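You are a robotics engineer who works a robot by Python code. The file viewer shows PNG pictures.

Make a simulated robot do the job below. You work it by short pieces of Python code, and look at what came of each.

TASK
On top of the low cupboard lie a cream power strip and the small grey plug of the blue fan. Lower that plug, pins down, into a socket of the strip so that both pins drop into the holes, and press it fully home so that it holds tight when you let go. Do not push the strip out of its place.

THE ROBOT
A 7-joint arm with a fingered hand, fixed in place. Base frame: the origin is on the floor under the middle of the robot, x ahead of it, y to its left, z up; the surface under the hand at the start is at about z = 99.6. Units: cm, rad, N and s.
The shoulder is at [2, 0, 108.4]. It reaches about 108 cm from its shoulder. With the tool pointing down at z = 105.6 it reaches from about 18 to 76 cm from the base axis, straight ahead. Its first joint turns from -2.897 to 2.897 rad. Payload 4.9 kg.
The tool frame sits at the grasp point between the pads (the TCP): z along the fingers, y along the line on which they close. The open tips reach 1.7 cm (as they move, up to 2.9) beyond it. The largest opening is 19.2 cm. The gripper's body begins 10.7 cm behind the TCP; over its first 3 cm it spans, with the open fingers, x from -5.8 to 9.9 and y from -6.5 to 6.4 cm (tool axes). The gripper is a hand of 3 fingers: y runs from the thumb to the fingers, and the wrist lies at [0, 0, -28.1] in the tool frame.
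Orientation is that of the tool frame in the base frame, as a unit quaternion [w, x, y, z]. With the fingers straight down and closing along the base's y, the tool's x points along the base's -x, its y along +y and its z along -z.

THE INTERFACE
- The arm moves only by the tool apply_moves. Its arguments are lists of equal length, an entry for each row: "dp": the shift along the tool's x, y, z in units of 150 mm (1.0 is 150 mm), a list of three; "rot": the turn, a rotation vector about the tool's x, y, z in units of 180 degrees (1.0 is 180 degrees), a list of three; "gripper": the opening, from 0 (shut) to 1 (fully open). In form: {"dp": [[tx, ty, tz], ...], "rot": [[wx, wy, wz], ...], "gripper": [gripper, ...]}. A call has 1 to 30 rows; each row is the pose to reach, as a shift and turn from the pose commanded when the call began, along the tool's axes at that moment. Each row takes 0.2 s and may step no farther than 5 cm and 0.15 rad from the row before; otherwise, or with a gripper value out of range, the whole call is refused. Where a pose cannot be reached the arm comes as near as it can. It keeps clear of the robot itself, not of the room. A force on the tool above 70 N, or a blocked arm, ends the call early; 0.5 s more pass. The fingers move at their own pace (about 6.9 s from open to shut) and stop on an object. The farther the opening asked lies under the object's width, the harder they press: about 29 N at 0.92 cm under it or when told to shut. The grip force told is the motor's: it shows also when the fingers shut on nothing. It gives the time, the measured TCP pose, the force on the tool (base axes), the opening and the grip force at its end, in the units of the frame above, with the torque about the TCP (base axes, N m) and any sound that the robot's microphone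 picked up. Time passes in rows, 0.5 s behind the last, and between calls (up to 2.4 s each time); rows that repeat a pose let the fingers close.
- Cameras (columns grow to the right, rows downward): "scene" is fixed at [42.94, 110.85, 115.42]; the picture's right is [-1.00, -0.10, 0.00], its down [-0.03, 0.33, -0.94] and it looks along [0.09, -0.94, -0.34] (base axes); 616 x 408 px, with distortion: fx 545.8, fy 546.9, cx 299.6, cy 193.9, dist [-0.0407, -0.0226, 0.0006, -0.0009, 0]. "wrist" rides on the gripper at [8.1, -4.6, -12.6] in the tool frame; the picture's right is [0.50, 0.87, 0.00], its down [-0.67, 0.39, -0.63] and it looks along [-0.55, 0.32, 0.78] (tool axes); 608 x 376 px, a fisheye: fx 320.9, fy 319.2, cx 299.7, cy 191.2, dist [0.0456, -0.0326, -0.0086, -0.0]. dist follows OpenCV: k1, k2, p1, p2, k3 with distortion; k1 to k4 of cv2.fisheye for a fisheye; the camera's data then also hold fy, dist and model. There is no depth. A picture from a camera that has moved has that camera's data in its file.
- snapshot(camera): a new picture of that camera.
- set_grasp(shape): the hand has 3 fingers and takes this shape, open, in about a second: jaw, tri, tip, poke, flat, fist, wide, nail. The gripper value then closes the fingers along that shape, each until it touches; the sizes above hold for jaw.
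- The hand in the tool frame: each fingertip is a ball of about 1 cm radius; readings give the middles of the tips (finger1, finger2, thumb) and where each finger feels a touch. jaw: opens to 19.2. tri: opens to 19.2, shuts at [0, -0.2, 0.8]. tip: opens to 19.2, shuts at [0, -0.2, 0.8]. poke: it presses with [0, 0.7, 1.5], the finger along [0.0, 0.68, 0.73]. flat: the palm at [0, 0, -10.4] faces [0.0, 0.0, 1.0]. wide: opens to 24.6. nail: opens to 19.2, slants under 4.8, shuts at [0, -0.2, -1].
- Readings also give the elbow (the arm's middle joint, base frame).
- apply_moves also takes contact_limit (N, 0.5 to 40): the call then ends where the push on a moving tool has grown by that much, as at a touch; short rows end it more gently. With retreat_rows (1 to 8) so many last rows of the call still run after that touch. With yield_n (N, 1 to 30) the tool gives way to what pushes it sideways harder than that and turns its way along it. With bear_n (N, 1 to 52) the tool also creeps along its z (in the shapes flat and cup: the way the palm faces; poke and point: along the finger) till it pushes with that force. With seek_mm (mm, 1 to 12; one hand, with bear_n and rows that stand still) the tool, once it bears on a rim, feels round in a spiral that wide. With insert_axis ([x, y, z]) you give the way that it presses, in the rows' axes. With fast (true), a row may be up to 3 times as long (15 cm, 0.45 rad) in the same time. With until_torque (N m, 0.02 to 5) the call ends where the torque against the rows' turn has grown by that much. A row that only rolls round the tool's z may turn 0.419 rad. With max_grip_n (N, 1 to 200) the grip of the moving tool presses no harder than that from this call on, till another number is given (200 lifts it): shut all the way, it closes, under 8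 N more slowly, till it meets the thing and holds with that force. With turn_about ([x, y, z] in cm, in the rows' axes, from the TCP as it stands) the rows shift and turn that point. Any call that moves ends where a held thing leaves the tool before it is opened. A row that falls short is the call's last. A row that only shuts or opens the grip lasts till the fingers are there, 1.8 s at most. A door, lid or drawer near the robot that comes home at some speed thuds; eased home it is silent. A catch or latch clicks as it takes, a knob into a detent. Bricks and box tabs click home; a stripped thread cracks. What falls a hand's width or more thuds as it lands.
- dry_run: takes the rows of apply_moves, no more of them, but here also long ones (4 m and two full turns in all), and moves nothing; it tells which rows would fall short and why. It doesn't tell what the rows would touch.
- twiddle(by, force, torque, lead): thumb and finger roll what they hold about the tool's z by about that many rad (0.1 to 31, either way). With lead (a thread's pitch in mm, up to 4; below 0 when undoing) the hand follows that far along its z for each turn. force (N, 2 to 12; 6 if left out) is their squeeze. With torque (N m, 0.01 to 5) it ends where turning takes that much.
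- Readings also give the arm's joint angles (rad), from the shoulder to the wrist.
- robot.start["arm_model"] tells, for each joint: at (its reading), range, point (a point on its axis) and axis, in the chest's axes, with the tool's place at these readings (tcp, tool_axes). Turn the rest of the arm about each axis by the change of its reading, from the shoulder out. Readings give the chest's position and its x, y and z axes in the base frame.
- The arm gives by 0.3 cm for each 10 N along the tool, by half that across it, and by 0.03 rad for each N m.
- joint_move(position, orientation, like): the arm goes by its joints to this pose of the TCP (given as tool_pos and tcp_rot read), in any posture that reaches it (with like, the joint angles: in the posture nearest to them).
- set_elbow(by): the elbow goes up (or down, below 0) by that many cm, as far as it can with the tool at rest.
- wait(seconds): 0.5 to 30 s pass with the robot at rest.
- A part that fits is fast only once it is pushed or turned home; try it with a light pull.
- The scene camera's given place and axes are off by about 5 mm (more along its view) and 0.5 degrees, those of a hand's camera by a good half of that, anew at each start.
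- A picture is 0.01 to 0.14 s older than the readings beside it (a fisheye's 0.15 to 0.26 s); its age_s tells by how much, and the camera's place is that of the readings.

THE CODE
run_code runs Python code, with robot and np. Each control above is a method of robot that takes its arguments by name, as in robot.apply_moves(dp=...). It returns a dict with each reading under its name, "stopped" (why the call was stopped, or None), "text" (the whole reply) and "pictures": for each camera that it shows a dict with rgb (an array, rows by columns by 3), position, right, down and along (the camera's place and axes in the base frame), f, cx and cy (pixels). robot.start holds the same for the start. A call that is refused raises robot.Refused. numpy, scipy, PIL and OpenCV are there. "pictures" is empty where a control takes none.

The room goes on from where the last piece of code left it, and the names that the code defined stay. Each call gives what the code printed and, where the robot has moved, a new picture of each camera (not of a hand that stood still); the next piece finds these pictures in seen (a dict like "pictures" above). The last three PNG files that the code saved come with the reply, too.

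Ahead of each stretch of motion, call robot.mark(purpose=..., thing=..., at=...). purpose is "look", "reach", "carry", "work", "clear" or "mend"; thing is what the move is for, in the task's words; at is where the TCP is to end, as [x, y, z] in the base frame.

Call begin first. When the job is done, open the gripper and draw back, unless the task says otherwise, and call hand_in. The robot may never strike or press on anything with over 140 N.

Request:
begin()

```text
The code runs in /workdir/runs/start0.
t: 0.0
tool_pos: [45.8, 7.3, 107.48]
tcp_rot: [0.0, 0.0, 1.0, 0.0]
ft_force: [-0.3, -0.4, -0.3]
moment: [-0.01, 0.02, 0.02]
opening: 19.16
grip_force: 0.0
shape: jaw
fingertips: [[9.07, 5.35, 0.82], [-9.12, 5.27, 0.86], [0.01, -10.58, 0.82]]
joint angles: [-0.321, -0.141, 0.201, 1.808, 0.0, 1.274, -1.25]
elbow: [4.36, 0.91, 144.03]
chest position: [-0.04, -0.05, 108.4]
chest axes: [[1.0, -0.0004, 0.0], [0.0004, 1.0, 0.0], [0.0, 0.0, 1.0]]
at 0 s; pictures: scene, wrist
```

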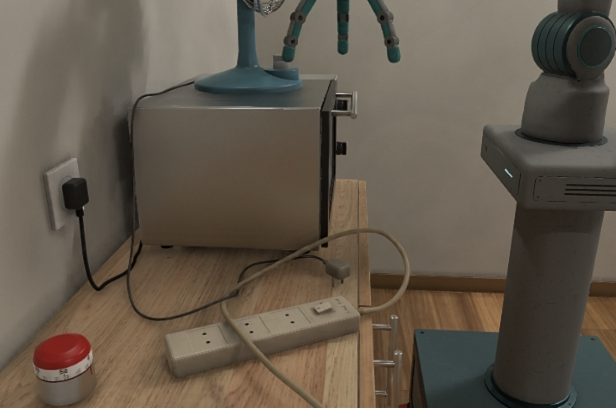

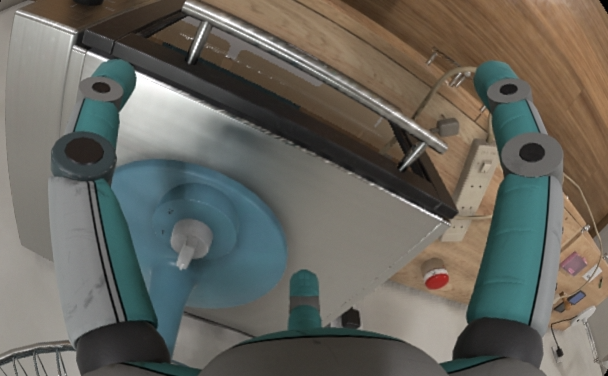

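```python
import cv2, json
from PIL import Image
print({k:(v if k!='pictures' else None) for k,v in robot.start.items()})
P=robot.start['pictures']
for c in P: print(c,{k:v for k,v in P[c].items() if k!='rgb'})
def zoom(pic,box,s,name):
    im=pic['rgb'] if isinstance(pic,dict) else pic
    x0,y0,x1,y1=box
    o=cv2.resize(np.ascontiguousarray(im[y0:y1,x0:x1]).astype(np.uint8),None,fx=s,fy=s,interpolation=cv2.INTER_CUBIC)
    Image.fromarray(o).save(name)
zoom(P['scene'],(140,210,420,408),4,'a.png')
zoom(P['wrist'],(400,60,540,300),5,'b.png')
zoom(P['scene'],(0,0,616,408),2,'c.png')
```

```text
{'stopped': None, 'text': 't: 0.0\ntool_pos: [45.8, 7.3, 107.48]\ntcp_rot: [0.0, 0.0, 1.0, 0.0]\nft_force: [-0.3, -0.4, -0.3]\nmoment: [-0.01, 0.02, 0.02]\nopening: 19.16\ngrip_force: 0.0\nshape: jaw\nfingertips: [[9.07, 5.35, 0.82], [-9.12, 5.27, 0.86], [0.01, -10.58, 0.82]]\njoint angles: [-0.321, -0.141, 0.201, 1.808, 0.0, 1.274, -1.25]\nelbow: [4.36, 0.91, 144.03]\nchest position: [-0.04, -0.05, 108.4]\nchest axes: [[1.0, -0.0004, 0.0], [0.0004, 1.0, 0.0], [0.0, 0.0, 1.0]]', 't': 0.0, 'tool_pos': [45.8, 7.3, 107.48], 'tcp_rot': [0.0, 0.0, 1.0, 0.0], 'ft_force': [-0.3, -0.4, -0.3], 'moment': [-0.01, 0.02, 0.02], 'opening': 19.16, 'grip_force': 0.0, 'shape': 'jaw', 'fingertips': [[9.07, 5.35, 0.82], [-9.12, 5.27, 0.86], [0.01, -10.58, 0.82]], 'joint angles': [-0.321, -0.141, 0.201, 1.808, 0.0, 1.274, -1.25], 'elbow': [4.36, 0.91, 144.03], 'chest position': [-0.04, -0.05, 108.4], 'chest axes': [[1.0, -0.0004, 0.0], [0.0004, 1.0, 0.0], [0.0, 0.0, 1.0]], 'pictures': None, 'arm_model': {'at': [-0.32044, -0.14155, 0.20089, 1.80816, 0.0, 1.27409, -1.25], 'range': [[-2.86234, 2.86234], [-1.46608, 2.05949], [-0.45379, 1.65806], [0.03491, 2.56563], [-2.86234, 2.86234], [-2.00713, 2.00713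], [-3.00197, 3.00197]], 'point': [[2.0, 0.0, -17.32], [2.0, 0.0, 0.02], [-0.43, -0.81, 17.93], [4.34, 0.77, 35.75], [17.68, 5.2, 35.6], [45.83, 7.35, 27.23], [45.83, 7.35, 20.23]], 'axis': [[0.0, 0.0, -1.0], [-0.315, 0.9491, 0.0], [-0.315, 0.9491, 0.0], [-0.315, 0.9491, 0.0], [0.9077, 0.3013, -0.2922], [-0.315, 0.9491, 0.0], [0.0001, 0.0, -1.0]], 'slides': [False, False, False, False, False, False, False], 'tcp': [45.83, 7.35, -0.89], 'tool_axes': [[-1.0, 0.0004, -0.0001], [0.0004, 1.0, 0.0], [0.0001, 0.0, -1.0]]}}
scene {'position': array([ 42.94, 110.85, 115.42]), 'right': array([-0.9953, -0.0965,  0.    ]), 'down': array([-0.0324,  0.3345, -0.9418]), 'along': array([ 0.0909, -0.9374, -0.3361]), 'f': 545.8, 'cx': 299.6, 'cy': 193.9, 'fy': 546.9, 'dist': array([-0.0407, -0.0226,  0.0006, -0.0009,  0.    ]), 'model': 'radial', 'age_s': 0.057}
wrist {'position': array([ 37.82,   2.74, 120.13]), 'right': array([-4.984e-01,  8.669e-01, -1.000e-04]), 'down': array([0.6728, 0.3868, 0.6306]), 'along': array([ 0.5468,  0.3142, -0.7761]), 'f': 320.9, 'cx': 299.7, 'cy': 191.2, 'fy': 319.2, 'dist': array([ 0.0456, -0.0326, -0.0086, -0.    ]), 'model': 'fisheye', 'age_s': 0.21}
at 0 s; pictures: a.png, b.png, c.png
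```

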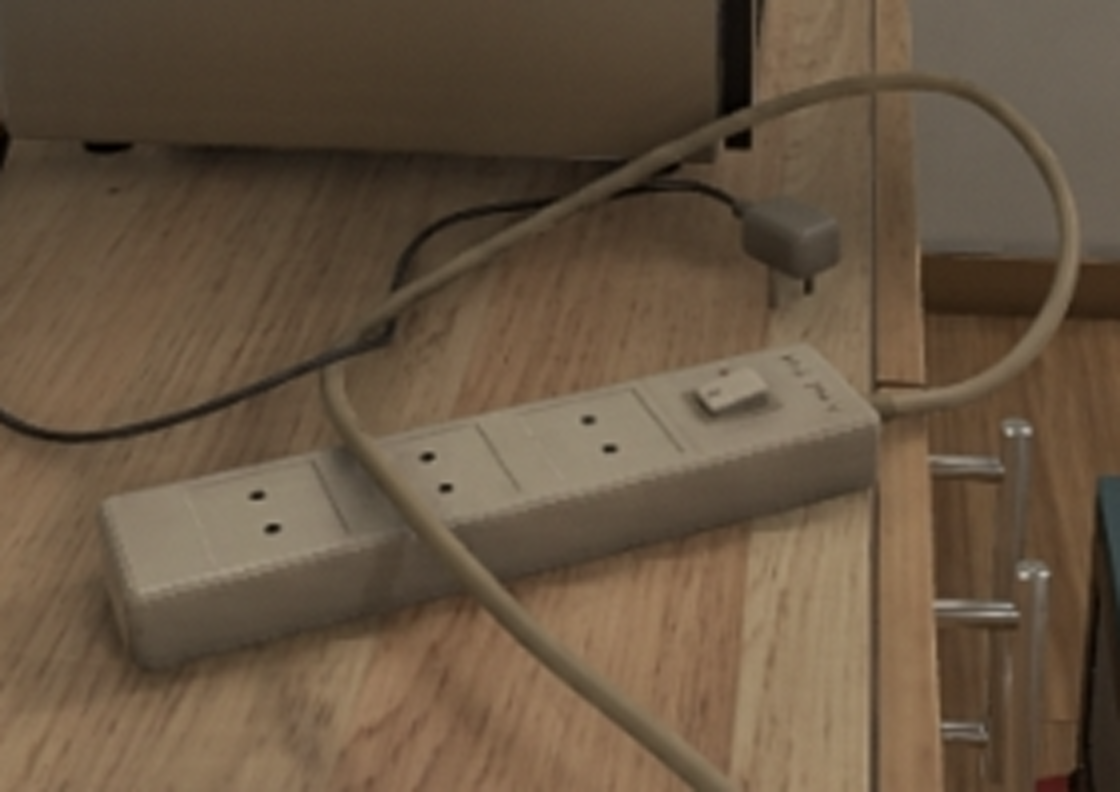

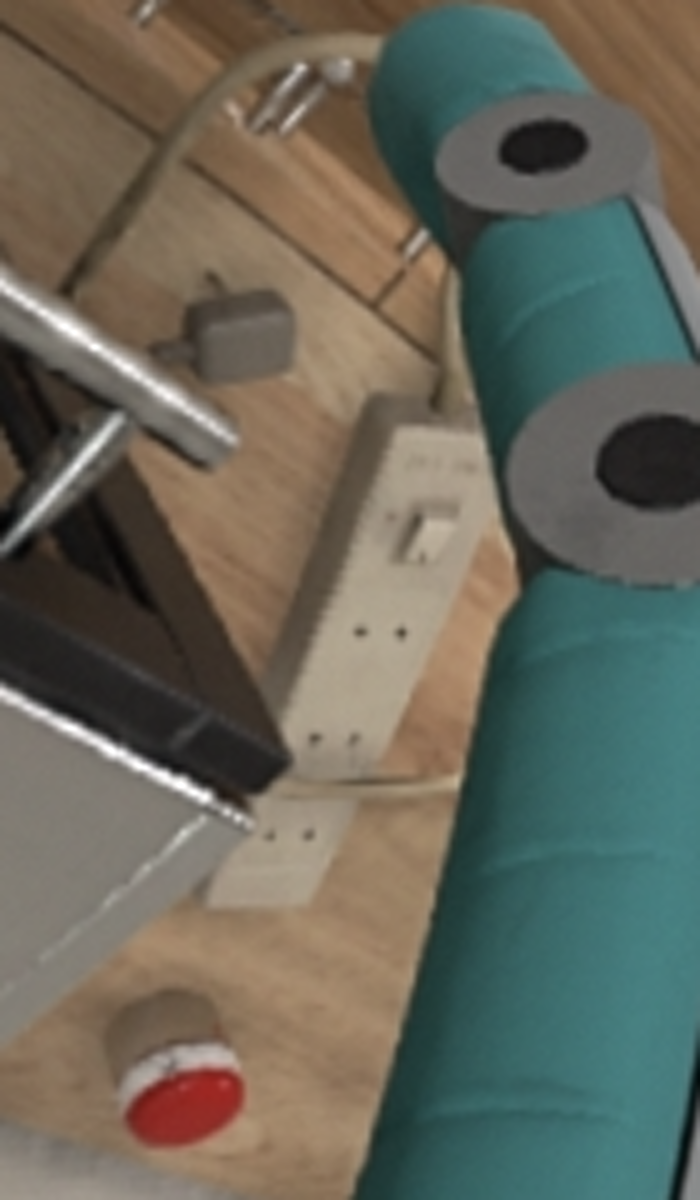

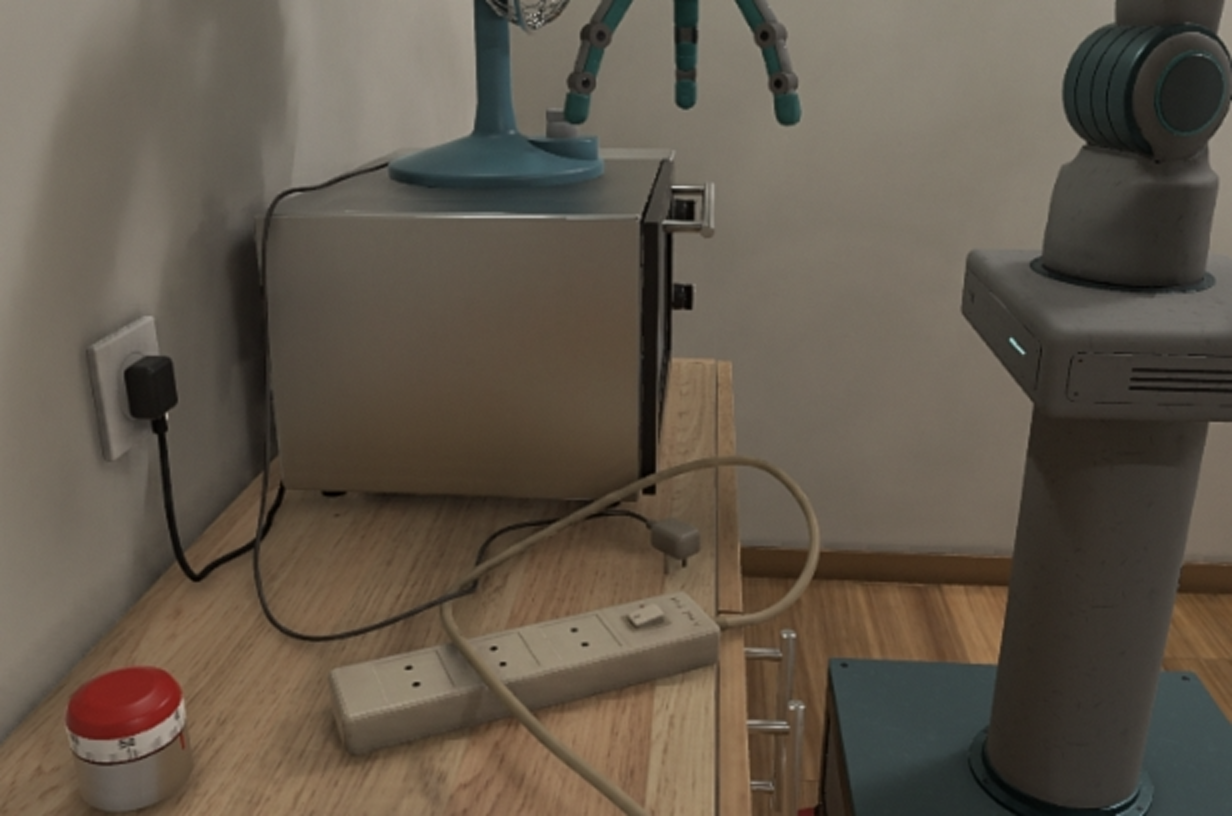

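```python
def K(p): return np.array([[p['f'],0,p['cx']],[0,p['fy'],p['cy']],[0,0,1.]])
def Rc(p): return np.array([p['right'],p['down'],p['along']]).T
def ray(p,uv):
    a=np.array(uv,float).reshape(1,1,2)
    if p['model']=='fisheye': n=cv2.fisheye.undistortPoints(a,K(p),np.array(p['dist'],float)).ravel()
    else: n=cv2.undistortPoints(a,K(p),np.array(p['dist'],float)).ravel()
    d=Rc(p)@np.array([n[0],n[1],1]); return np.array(p['position'],float),d/np.linalg.norm(d)
def proj(p,X):
    X=np.atleast_2d(np.array(X,float)); c=(X-p['position'])@Rc(p)
    if p['model']=='fisheye': u,_=cv2.fisheye.projectPoints(c.reshape(-1,1,3),np.zeros(3),np.zeros(3),K(p),np.array(p['dist'],float))
    else: u,_=cv2.projectPoints(c.reshape(-1,1,3),np.zeros(3),np.zeros(3),K(p),np.array(p['dist'],float))
    return u.reshape(-1,2)
def tri(*obs):
    A=np.zeros((3,3));b=np.zeros(3);rs=[]
    for p,uv in obs:
        o,d=ray(p,uv);M=np.eye(3)-np.outer(d,d);A+=M;b+=M@o;rs.append((o,M))
    X=np.linalg.solve(A,b);return X.round(2),[round(float(np.linalg.norm(M@(X-o))),2) for o,M in rs]
def onz(p,uv,z):
    o,d=ray(p,uv);return (o+d*(z-o[2])/d[2]).round(2)
def avg(cam,n=8):
    ims=[];
    for i in range(n):
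        r=robot.snapshot(camera=cam);p=r['pictures'][cam];ims.append(p['rgb'].astype(float))
    p=dict(p);p['rgb']=np.mean(ims,0);return p
def zoom(pic,box,s,name,gain=1.0,pts=None):
    im=pic['rgb'] if isinstance(pic,dict) else pic
    x0,y0,x1,y1=box
    o=cv2.resize(np.ascontiguousarray(im[y0:y1,x0:x1]).astype(np.float32),None,fx=s,fy=s,interpolation=cv2.INTER_CUBIC)
    o=np.ascontiguousarray(np.clip(o*gain,0,255).astype(np.uint8))
    st=10 if s>=5 else (20 if s>=3 else 50)
    for x in range((x0//st+1)*st,x1,st):
        X=int((x-x0+.5)*s);cv2.line(o,(X,0),(X,8),(255,255,0),1);cv2.putText(o,str(x),(X-14,20),0,.4,(255,255,0),1)
    for y in range((y0//st+1)*st,y1,st):
        Y=int((y-y0+.5)*s);cv2.line(o,(0,Y),(8,Y),(255,255,0),1);cv2.putText(o,str(y),(10,Y+4),0,.4,(255,255,0),1)
    if pts is not None:
        for u,v in pts: cv2.circle(o,(int((u-x0+.5)*s),int((v-y0+.5)*s)),3,(255,0,0),-1)
    Image.fromarray(o).save(name)
S0=avg('scene');W0=avg('wrist')
sa=lambda x,y:(140+x/4-.5,210+y/4-.5)
wa=lambda x,y:(400+x/5-.5,60+y/5-.5)
for n,s,w in [('h1a',(588,419),(360,632)),('h1b',(610,449),(402,633)),('h2a',(428,457),(315,739)),('h2b',(446,488),(354,739)),('h3a',(257,495),(270,836)),('h3b',(272,528),(309,835)),('plugtop',(792,216),(248,346)),('pin',(773,308),(211,275)),('cord',(742,210),(190,352))]:
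    print(n,tri((S0,sa(*s)),(W0,wa(*w))))
zoom(S0,(305,240,370,300),16,'a.png',1.6)
zoom(W0,(420,100,475,150),18,'b.png',1.4)
```

```text
h1a (array([51.06, 48.31, 76.03]), [0.32, 0.32])
h1b (array([50.13, 50.04, 76.03]), [0.31, 0.31])
h2a (array([55.92, 50.98, 76.  ]), [0.29, 0.29])
h2b (array([55.03, 52.65, 75.98]), [0.28, 0.28])
h3a (array([60.86, 53.58, 75.97]), [0.25, 0.25])
h3b (array([59.93, 55.28, 75.97]), [0.24, 0.24])
plugtop (array([44.76, 34.54, 76.87]), [0.33, 0.33])
pin (array([44.81, 34.48, 72.68]), [0.27, 0.27])
cord (array([46.45, 33.33, 76.38]), [0.03, 0.03])
at 0 s; pictures: a.png, b.png
```

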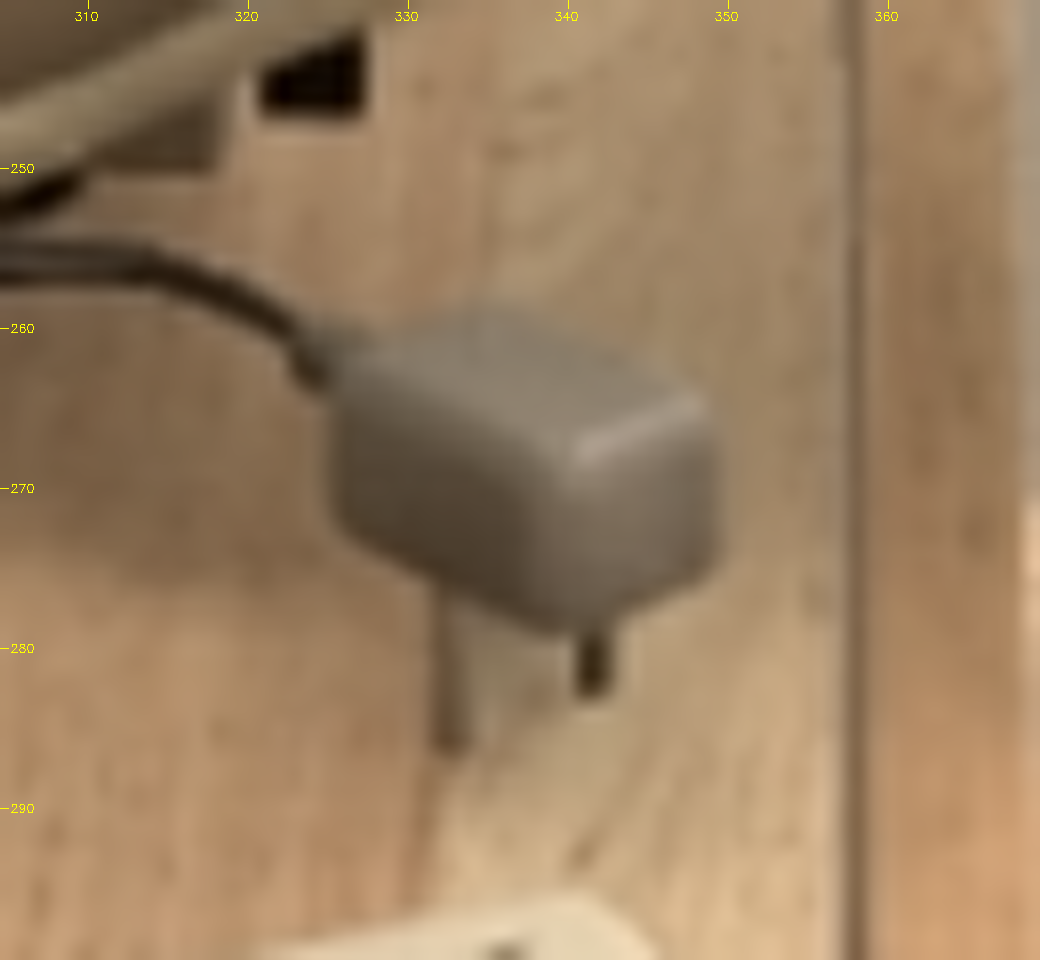

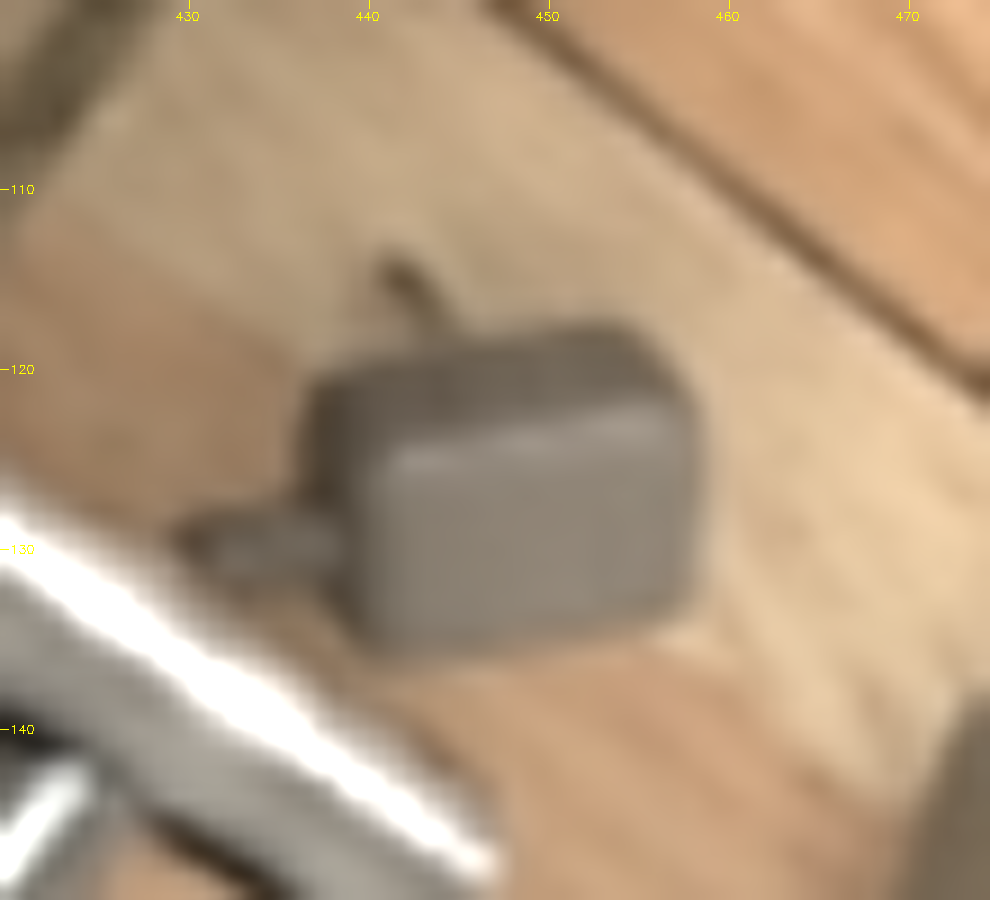

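```python
print('pin2',tri((S0,(341.5,283)),(W0,(441.3,114.3))))
for z in (72.8,):
    print(onz(S0,(332.6,286.5),z),onz(S0,(341.5,283),z))
print('top corners wrist',[onz(W0,u,76.9) for u in [(440.5,124.5),(457.5,121.8),(457.5,133.5),(440.5,136)]])
print('top corners scene',[onz(S0,u,76.9) for u in [(335.5,258.5),(349.5,264),(339.5,268.5),(325,262)]])
print('relief',tri((S0,(323.5,261.5)),(W0,(430,130))))
# oven corners
print('oven top near corner',tri((S0,(320,108)),(W0,(450,224))),'handle end',tri((S0,(354,115)),(W0,(445,150))))
print('oven back', onz(S0,(135,107),99.6))
print('strip corners',[onz(S0,sa(*u),76) for u in [(100,497),(138,600),(878,412),(808,343)]])
print('strip bottom',[onz(S0,sa(*u),72.8) for u in [(148,672),(872,484)]])
# strip cord
sc=[sa(*u) for u in [(900,402),(960,395),(1020,360),(1060,300),(1072,230),(1050,160),(1000,105),(940,84),(880,82),(820,93),(760,112),(700,140),(640,168),(580,198),(520,232),(460,266),(400,300),(350,335),(332,380)]]
wc=[wa(*u) for u in [(370,45),(300,50),(240,75),(190,120),(150,175),(110,230),(72,285)]]
from scipy.interpolate import interp1d
f=interp1d(np.arange(len(sc)),np.array(sc),axis=0,kind='cubic')
for w in wc:
    res=[(tri((S0,f(t)),(W0,w)),t) for t in np.linspace(0,len(sc)-1,300)]
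    e=np.array([r[0][1][0] for r in res])
    print(w,[(res[i][0][0],round(res[i][1],1),e[i]) for i in range(1,299) if e[i]<=e[i-1] and e[i]<e[i+1]])
print([onz(S0,u,73.2) for u in sc])
zoom(S0,(200,220,380,340),7,'a.png',1.6)
zoom(W0,(370,40,520,190),7,'b.png',1.3)
```

```text
pin2 (array([44.1 , 34.02, 73.21]), [0.38, 0.38])
[45.1  34.63 72.8 ] [43.73 33.37 72.8 ]
top corners wrist [array([45.37, 32.72, 76.9 ]), array([43.33, 34.9 , 76.9 ]), array([44.88, 36.47, 76.9 ]), array([46.92, 34.21, 76.9 ])]
top corners scene [array([44.79, 33.  , 76.9 ]), array([42.57, 34.7 , 76.9 ]), array([44.07, 36.34, 76.9 ]), array([46.38, 34.38, 76.9 ])]
relief (array([46.99, 32.42, 76.05]), [0.29, 0.29])
oven top near corner (array([48.27, 25.76, 99.47]), [0.34, 0.34]) handle end (array([42.99, 20.64, 97.38]), [0.41, 0.41])
oven back [76.81 28.92 99.6 ]
strip corners [array([65.45, 54.42, 76.  ]), array([62.64, 59.38, 76.  ]), array([41.13, 47.05, 76.  ]), array([43.58, 42.74, 76.  ])]
strip bottom [array([62.86, 58.57, 72.8 ]), array([41.21, 46.48, 72.8 ])]
(473.5, 68.5) [(array([34.79, 34.29, 71.51]), np.float64(2.3), np.float64(0.02)), (array([35.25, 29.59, 78.75]), np.float64(5.5), np.float64(0.01))]
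(459.5, 69.5) [(array([36.53, 33.66, 69.22]), np.float64(1.4), np.float64(0.03)), (array([34.91, 30.97, 74.01]), np.float64(3.7), np.float64(1.72)), (array([36.77, 27.63, 79.15]), np.float64(6.3), np.float64(0.01)), (array([49.17, 36.27, 70.41]), np.float64(17.8), np.float64(12.99))]
(447.5, 74.5) [(array([38.6 , 33.12, 68.  ]), np.float64(0.5), np.float64(0.01)), (array([38.41, 26.61, 79.17]), np.float64(6.9), np.float64(0.02)), (array([50.38, 35.3 , 69.5 ]), np.float64(17.7), np.float64(12.08))]
(437.5, 83.5) [(array([36.91, 30.04, 73.4 ]), np.float64(3.6), np.float64(3.81)), (array([40.34, 26.29, 79.11]), np.float64(7.7), np.float64(0.01))]
(429.5, 94.5) [(array([42.31, 26.52, 78.91]), np.float64(8.5), np.float64(0.03)), (array([53.07, 34.91, 68.53]), np.float64(17.6), np.float64(9.66))]
(421.5, 105.5) [(array([44.39, 26.91, 78.44]), np.float64(9.3), np.float64(0.03))]
(413.9, 116.5) [(array([46.6 , 27.52, 77.72]), np.float64(10.2), np.float64(0.0))]
[array([40.21, 41.78, 73.2 ]), array([38.03, 41.1 , 73.2 ]), array([35.69, 38.42, 73.2 ]), array([33.82, 33.66, 73.2 ]), array([32.82, 27.58, 73.2 ]), array([33.21, 20.8 , 73.2 ]), array([35.1 , 14.91, 73.2 ]), array([37.86, 12.67, 73.2 ]), array([40.76, 12.71, 73.2 ]), array([43.64, 14.31, 73.2 ]), array([46.41, 16.8 , 73.2 ]), array([49.  , 20.17, 73.2 ]), array([51.44, 23.35, 73.2 ]), array([53.73, 26.56, 73.2 ]), array([55.84, 29.95, 73.2 ]), array([57.82, 33.13, 73.2 ]), array([59.68, 36.13, 73.2 ]), array([61.04, 38.99, 73.2 ]), array([60.98, 42.26, 73.2 ])]
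at 0 s; pictures: a.png, b.png
```

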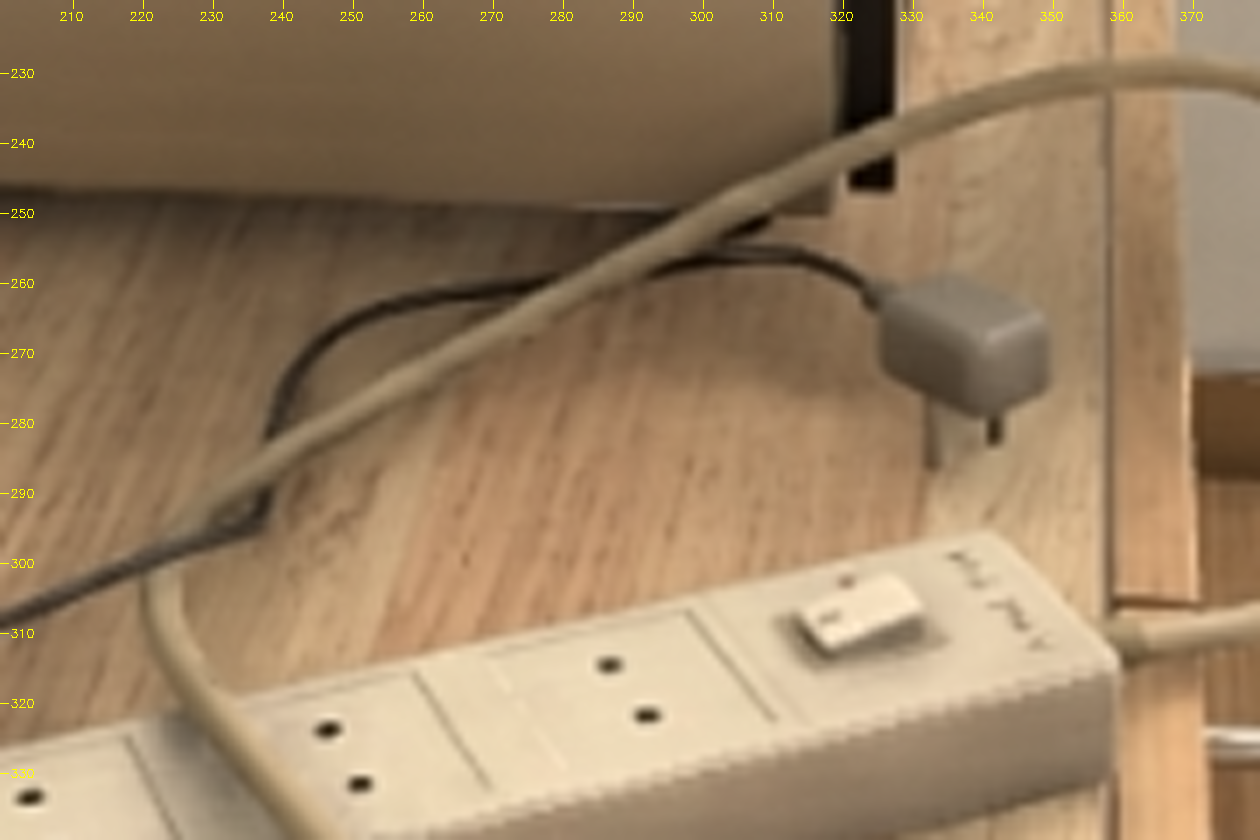

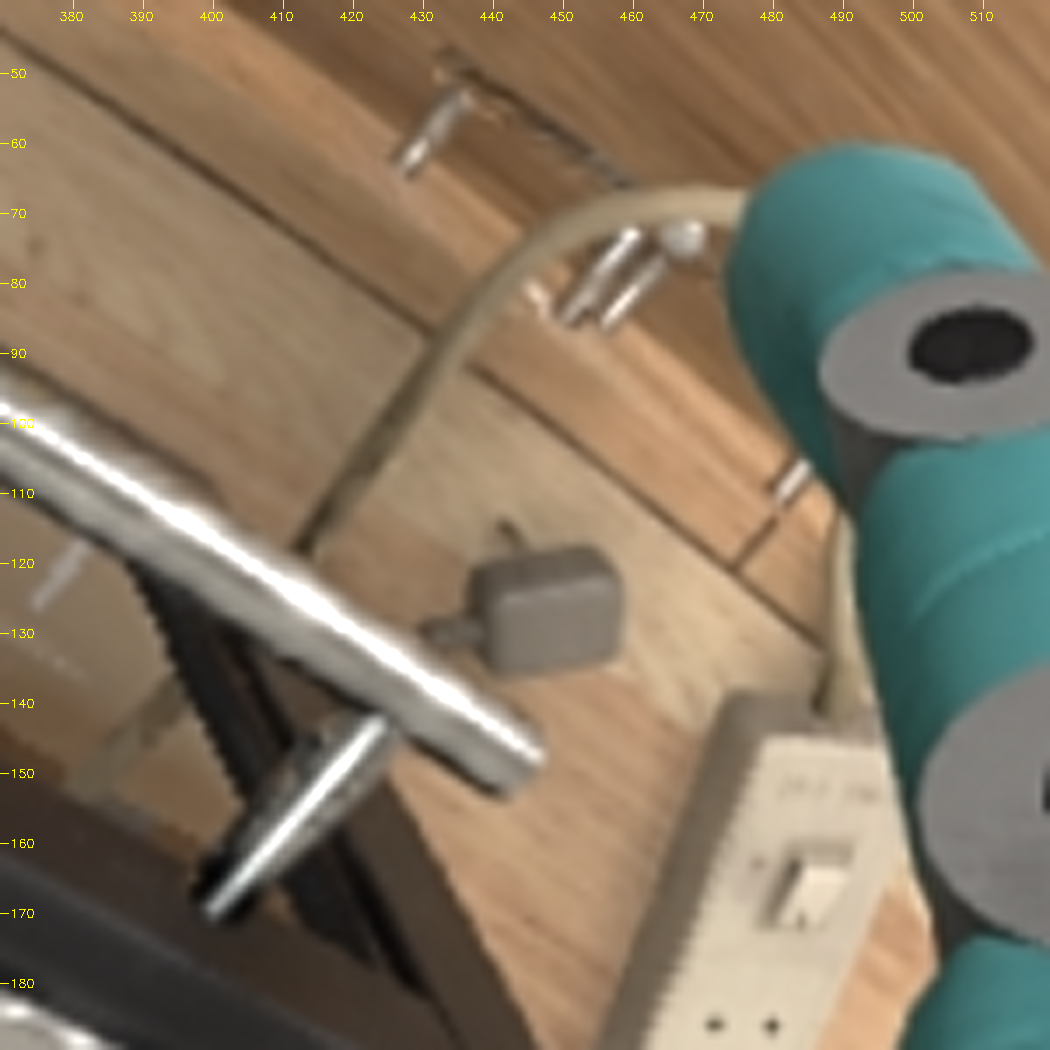

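```python
from scipy.spatial.transform import Rotation as Rot, Slerp
from scipy.interpolate import CubicSpline
print('knob',tri((S0,(281,57)),(W0,(189,245))),'stem foot',tri((S0,(248,66)),(W0,(174,275))))
print('cage',tri((S0,(265,15)),(W0,(45,343))))
def Rdown(yaw):
    a=np.radians(yaw);y=np.array([np.cos(a),np.sin(a),0]);z=np.array([0,0,-1.]);return np.array([np.cross(y,z),y,z]).T
def q2R(q): return Rot.from_quat([q[1],q[2],q[3],q[0]]).as_matrix()
cmd={'p':np.array([45.8,7.3,107.48]),'R':Rdown(90),'g':1.0}
def rows(poses,g):
    dp=[(cmd['R'].T@(p-cmd['p'])/15).tolist() for p,R in poses]
    rot=[(Rot.from_matrix(cmd['R'].T@R).as_rotvec()/np.pi).tolist() for p,R in poses]
    g=[float(g)]*len(poses) if np.isscalar(g) else [float(x) for x in g]
    return dict(dp=dp,rot=rot,gripper=g)
def path(ps,R,n,ease=True):
    pts=np.array([cmd['p']]+[np.array(p,float) for p in ps])
    t=np.arange(1,n+1)/n
    s=t*t*(3-2*t) if ease else t
    from math import comb
    m=len(pts)-1
    B=np.array([[comb(m,k)*u**k*(1-u)**(m-k) for k in range(m+1)] for u in s])
    rv=Rot.from_matrix(cmd['R'].T@R).as_rotvec()
    return [(p,cmd['R']@Rot.from_rotvec(rv*u).as_matrix()) for p,u in zip(B@pts,s)]
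def go(poses,g=None,**kw):
    g=cmd['g'] if g is None else g
    a=rows(poses,g);r=robot.apply_moves(**a,**kw)
    cmd['g']=a['gripper'][-1]
    if r['stopped'] or 'bear_n' in kw: cmd['p']=np.array(r['tool_pos']);cmd['R']=poses[-1][1]
    else: cmd['p'],cmd['R']=poses[-1]
    print(r['text']);return r
pp=path([(43,22,108),(43.5,36,101)],Rdown(43),14)
print(robot.dry_run(**rows(pp+[(np.array([44.6,34.5,85]),Rdown(-47)),(np.array([44.6,34.5,76.6]),Rdown(-47)),(np.array([50.6,49.2,80]),Rdown(28))],.35))['text'])
```

```text
knob (array([ 56.89,   4.32, 105.04]), [0.06, 0.06]) stem foot (array([ 63.5 ,   4.36, 103.5 ]), [0.31, 0.31])
cage (array([ 61.27,  -3.3 , 113.63]), [1.13, 1.13])
every row is in reach
fingertips at the last pose, as now bent (base frame): [[51.1, 59.8, 79.2], [59.6, 43.7, 79.2], [41.3, 44.3, 79.2]]
at 0 s; pictures: scene, wrist
```

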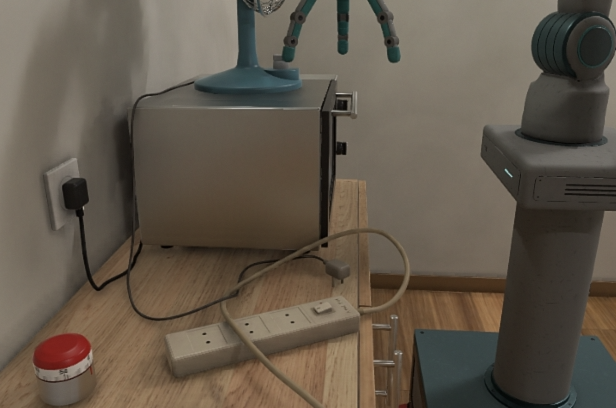

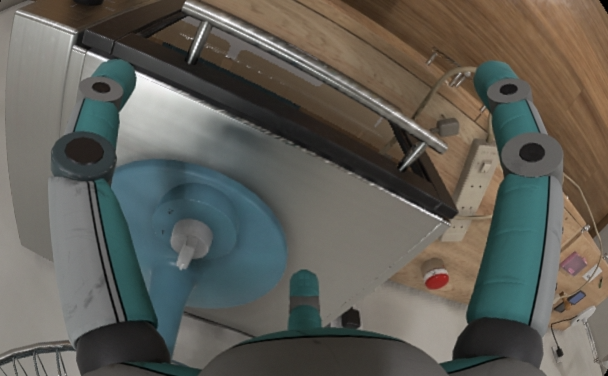

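```python
robot.mark(purpose='reach',thing='small grey plug',at=[44.6,34.5,76.7])
r=go(path([(43,24,108),(43.5,35,107),(44,35.5,99)],Rdown(43),16),0.33)
W1=avg('wrist');S1=avg('scene')
zoom(W1,(0,0,608,376),2,'a.png',1.2)
```

```text
t: 3.7
tool_pos: [43.9, 35.57, 99.02]
tcp_rot: [-0.001, 0.4, 0.917, -0.001]
ft_force: [0.1, 0.2, 0.0]
moment: [-0.01, 0.01, 0.02]
opening: 6.4
grip_force: 0.1
shape: jaw
fingertips: [[3.48, 1.98, 0.75], [-3.64, 2.03, 0.62], [-0.03, -4.22, 0.78]]
joint angles: [-0.827, 0.19, 0.251, 1.55, 0.002, 1.152, 0.079]
elbow: [12.11, 11.02, 140.88]
joints allow a turn about the tool's z of: [2.793, -2.967]
chest position: [-0.03, -0.05, 108.4]
chest axes: [[1.0, -0.0004, -0.0001], [0.0004, 1.0, -0.0001], [0.0001, 0.0001, 1.0]]
at 4 s; pictures: scene, wrist, a.png
```

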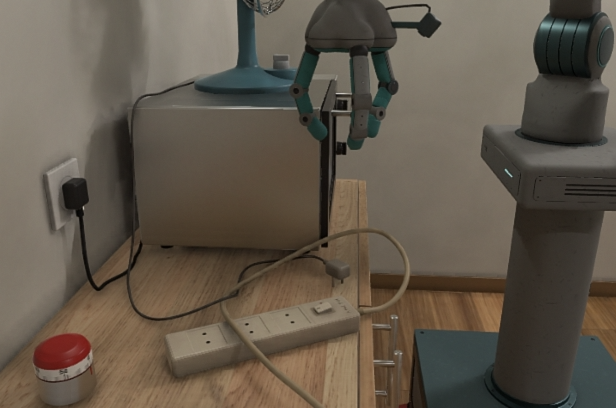

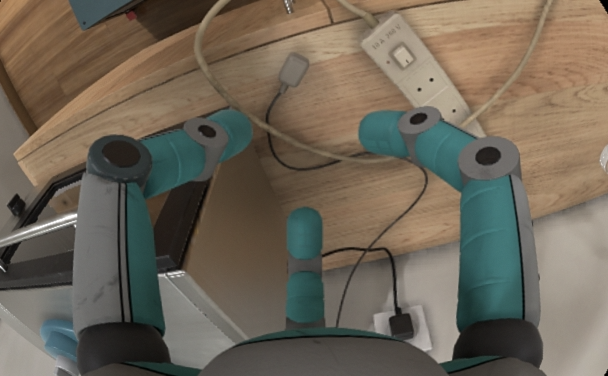

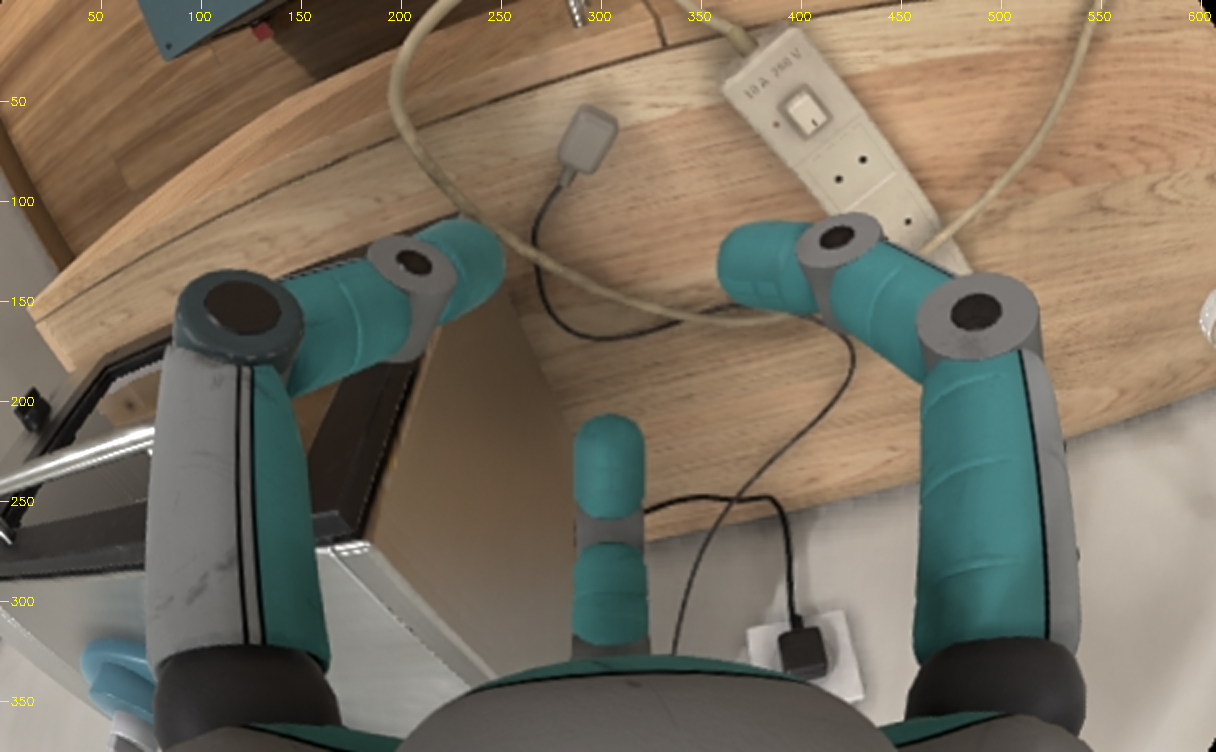

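```python
zoom(W1,(265,40,325,105),15,'a.png',1.3)
zoom(W1,(400,60,470,125),14,'b.png',1.2)
def blob(p,uv,rad=3.5):
    g=p['rgb'].mean(2);u,v=uv
    for it in range(5):
        Y,X=np.mgrid[0:g.shape[0],0:g.shape[1]];d=np.hypot(X-u,Y-v)
        bg=np.median(g[(d>rad)&(d<rad+2)]);w=np.clip(bg*0.95-g,0,None)*(d<=rad)
        u,v=(w*X).sum()/w.sum(),(w*Y).sum()/w.sum()
    return np.array([u,v])
obs={}
obs['h1a']=[(S0,blob(S0,sa(588,419),3)),(W0,blob(W0,wa(360,632),2.5)),(W1,blob(W1,(419,89),4))]
obs['h1b']=[(S0,blob(S0,sa(610,449),3)),(W0,blob(W0,wa(402,633),2.5)),(W1,blob(W1,(431,79.5),4))]
obs['h2b']=[(S0,blob(S0,sa(446,488),3)),(W0,blob(W0,wa(354,739),2.5)),(W1,blob(W1,(453.5,110),4))]
for k,o in obs.items(): print(k,[u.round(2) for _,u in o],tri(*o),tri(*o[1:]),tri(o[0],o[2]))
print({k:v for k,v in W1.items() if k!='rgb'})
```

```text
h1a [array([286.6 , 314.57]), array([471.66, 185.89]), array([418.9 ,  89.13])] (array([51.24, 48.25, 76.12]), [0.55, 0.11, 0.45]) (array([51.4 , 48.07, 76.46]), [0.16, 0.16]) (array([51.2 , 48.23, 76.08]), [0.5, 0.5])
h1b [array([291.99, 321.75]), array([479.78, 186.16]), array([431.02,  79.41])] (array([50.33, 49.93, 76.12]), [0.54, 0.11, 0.44]) (array([50.5 , 49.74, 76.45]), [0.15, 0.15]) (array([50.29, 49.91, 76.09]), [0.49, 0.49])
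h2b [array([250.91, 331.61]), array([470.2 , 207.94]), array([453.6 , 110.44])] (array([55.25, 52.6 , 76.12]), [0.54, 0.15, 0.4]) (array([55.37, 52.39, 76.48]), [0.1, 0.1]) (array([55.19, 52.57, 76.07]), [0.47, 0.47])
{'position': array([ 35.22,  38.39, 111.73]), 'right': array([ 0.2932,  0.956 , -0.0025]), 'down': array([ 0.744 , -0.2265,  0.6286]), 'along': array([ 0.6004, -0.1862, -0.7777]), 'f': 320.9, 'cx': 299.7, 'cy': 191.2, 'fy': 319.2, 'dist': array([ 0.0456, -0.0326, -0.0086, -0.    ]), 'model': 'fisheye', 'age_s': 0.215}
at 4 s; pictures: a.png, b.png
```

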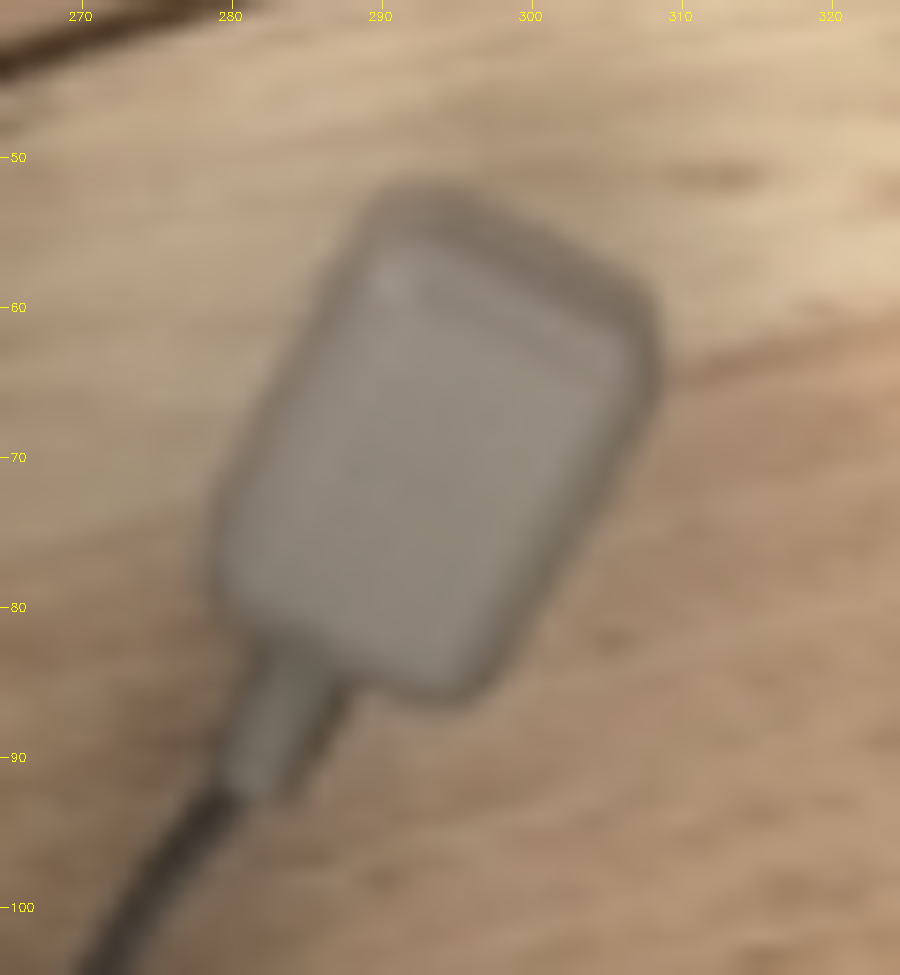

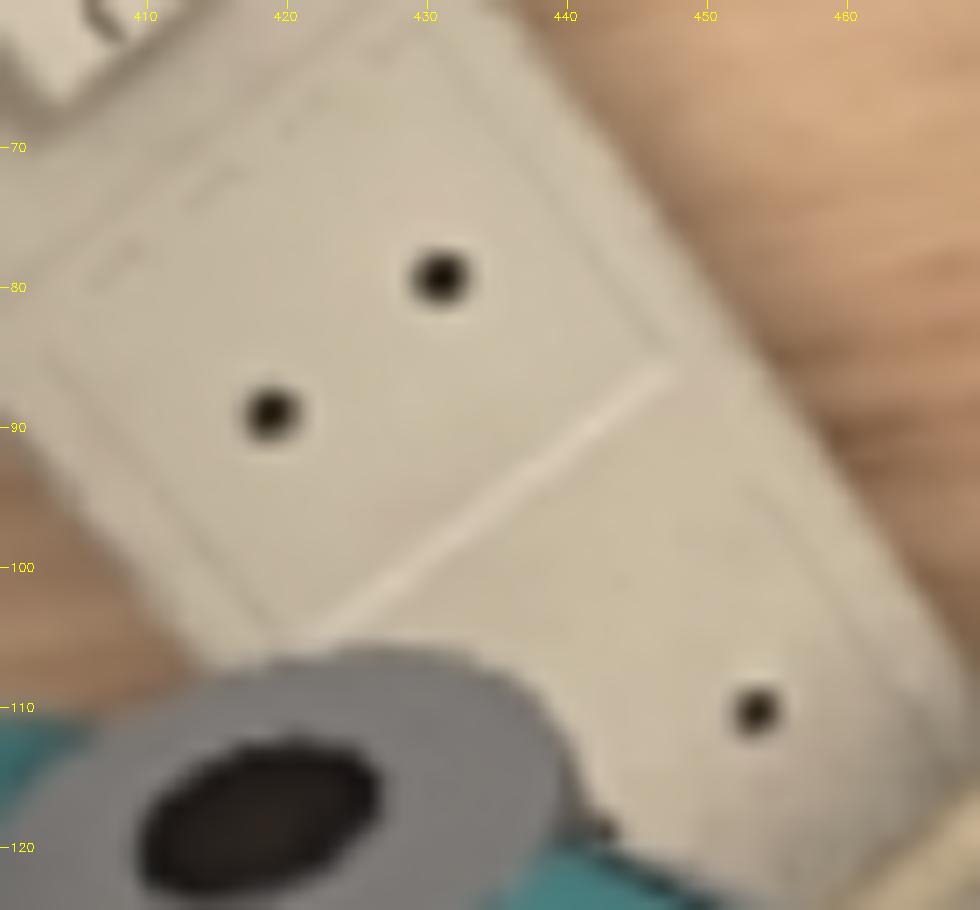

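```python
e=[onz(W1,u,76.6) for u in [(287.5,55),(278.5,73),(308,67),(299,83)]]
print(e,[np.degrees(np.arctan2(*(e[i+1]-e[i])[1::-1])) for i in (0,2)])
print(tri((W1,(293.3,70.5)),(W0,(448.8,129))),onz(W1,(293.3,70.5),77))
r1=r
r=go(path([(44.3,36,90),(44.9,34.6,82.5)],Rdown(-47),17),0.30)
r2=r
W2=avg('wrist');S2=avg('scene')
zoom(W2,(0,0,608,376),2,'a.png',1.2)
zoom(S2,(240,140,420,340),5,'b.png',1.5)
```

```text
[array([43.59, 34.34, 76.6 ]), array([45.3 , 32.72, 76.6 ]), array([45.59, 36.08, 76.6 ]), array([47.14, 34.56, 76.6 ])] [np.float64(-43.45184230102222), np.float64(-44.44012420983832)]
(array([45.25, 34.44, 77.08]), [0.12, 0.12]) [45.4  34.44 77.  ]
t: 7.4
tool_pos: [45.02, 34.64, 82.4]
tcp_rot: [0.002, 0.93, 0.367, -0.002]
ft_force: [0.0, -0.5, -1.0]
moment: [0.01, 0.02, -0.02]
opening: 5.71
grip_force: 0.0
shape: jaw
fingertips: [[3.3, 1.87, 0.81], [-3.22, 2.02, 0.8], [-0.04, -3.79, 0.78]]
joint angles: [-0.803, 0.346, 0.396, 1.573, -0.002, 0.833, 1.621]
elbow: [16.79, 15.55, 136.16]
joints allow a turn about the tool's z of: [1.396, -4.538]
chest position: [-0.03, -0.05, 108.4]
chest axes: [[1.0, -0.0004, -0.0001], [0.0004, 1.0, -0.0001], [0.0001, 0.0001, 1.0]]
at 7 s; pictures: scene, wrist, a.png, b.png
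```

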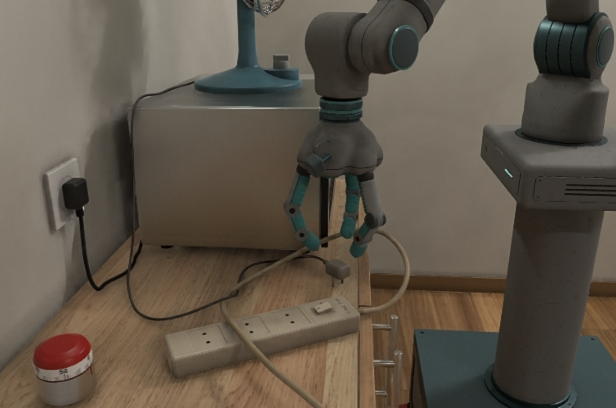

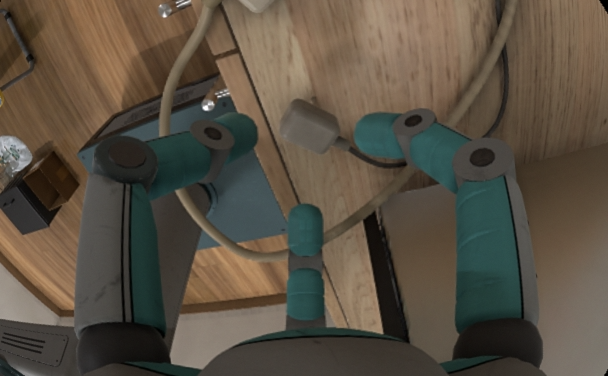

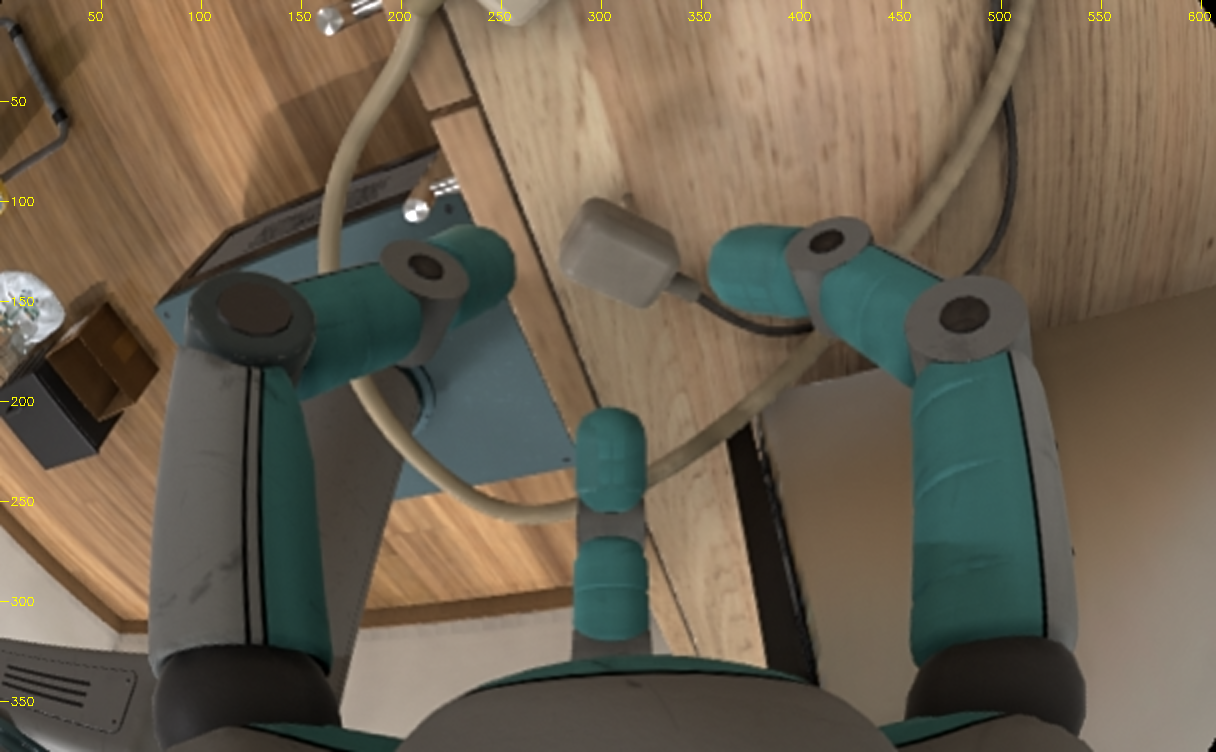

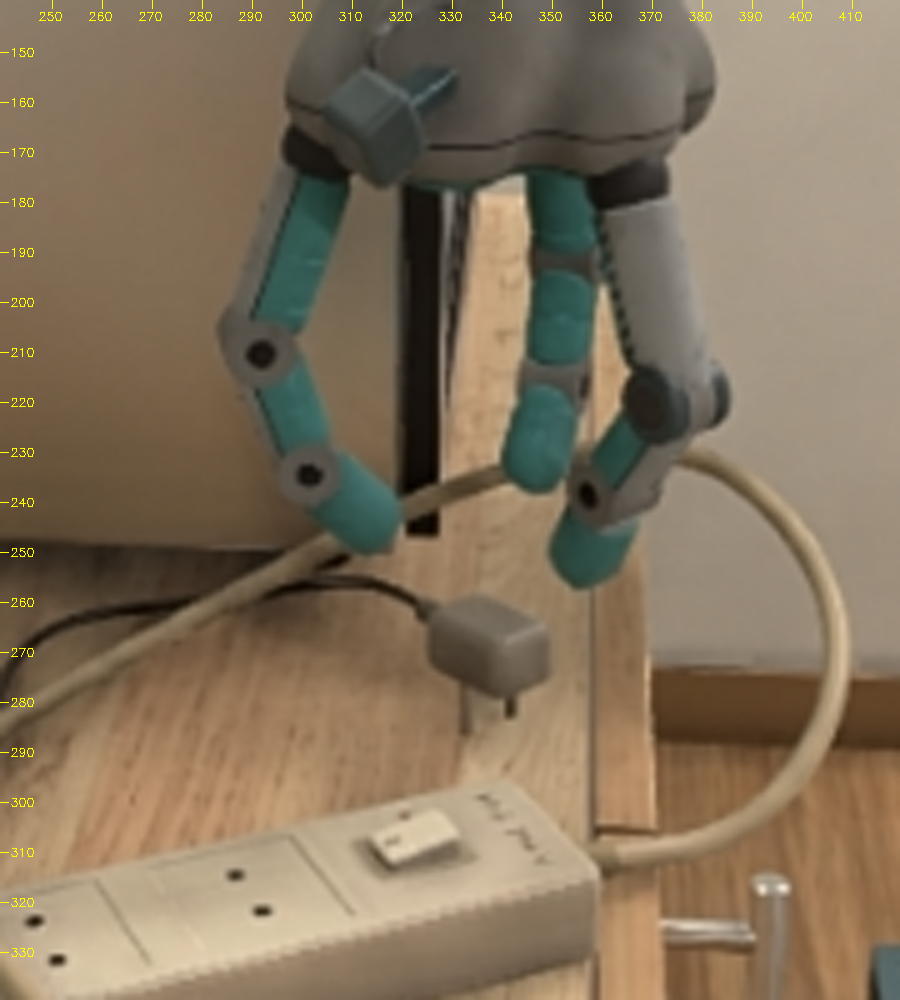

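```python
def tips(r): return np.array(r['tool_pos'])+np.array(r['fingertips'])@q2R(r['tcp_rot']).T
zoom(W2,(270,85,360,165),12,'a.png',1.4)
zoom(W2,(210,90,400,260),6,'b.png',1.4,proj(W2,tips(r2)))
print(proj(S2,tips(r2)),proj(S1,tips(r1)),proj(S0,tips(robot.start)))
def rect(p,z,box,res=0.05):
    xs=np.arange(box[0],box[2],res);ys=np.arange(box[1],box[3],res)
    X,Y=np.meshgrid(xs,ys);u=proj(p,np.c_[X.ravel(),Y.ravel(),np.full(X.size,z)]).reshape(X.shape+(2,)).astype(np.float32)
    return cv2.remap(p['rgb'].astype(np.float32),u[...,0],u[...,1],cv2.INTER_CUBIC)
bx=(36,26,58,50)
Image.fromarray(np.clip(np.vstack([np.hstack([rect(p,73.1,bx) for p in pp]) for pp in ((W1,W2),(W0,S0))])*1.3,0,255).astype(np.uint8)).save('c.png')
```

```text
[[309.71728878 236.90851321]
 [341.35192818 226.0198206 ]
 [351.46345404 243.52923294]] [[350.94691698 135.84099698]
 [317.00817759 125.67269607]
 [366.25498409 125.28899507]] [[389.62829807  53.29605268]
 [285.76463374  52.34711995]
 [339.9079298   45.50798834]]
at 7 s; pictures: a.png, b.png, c.png
```

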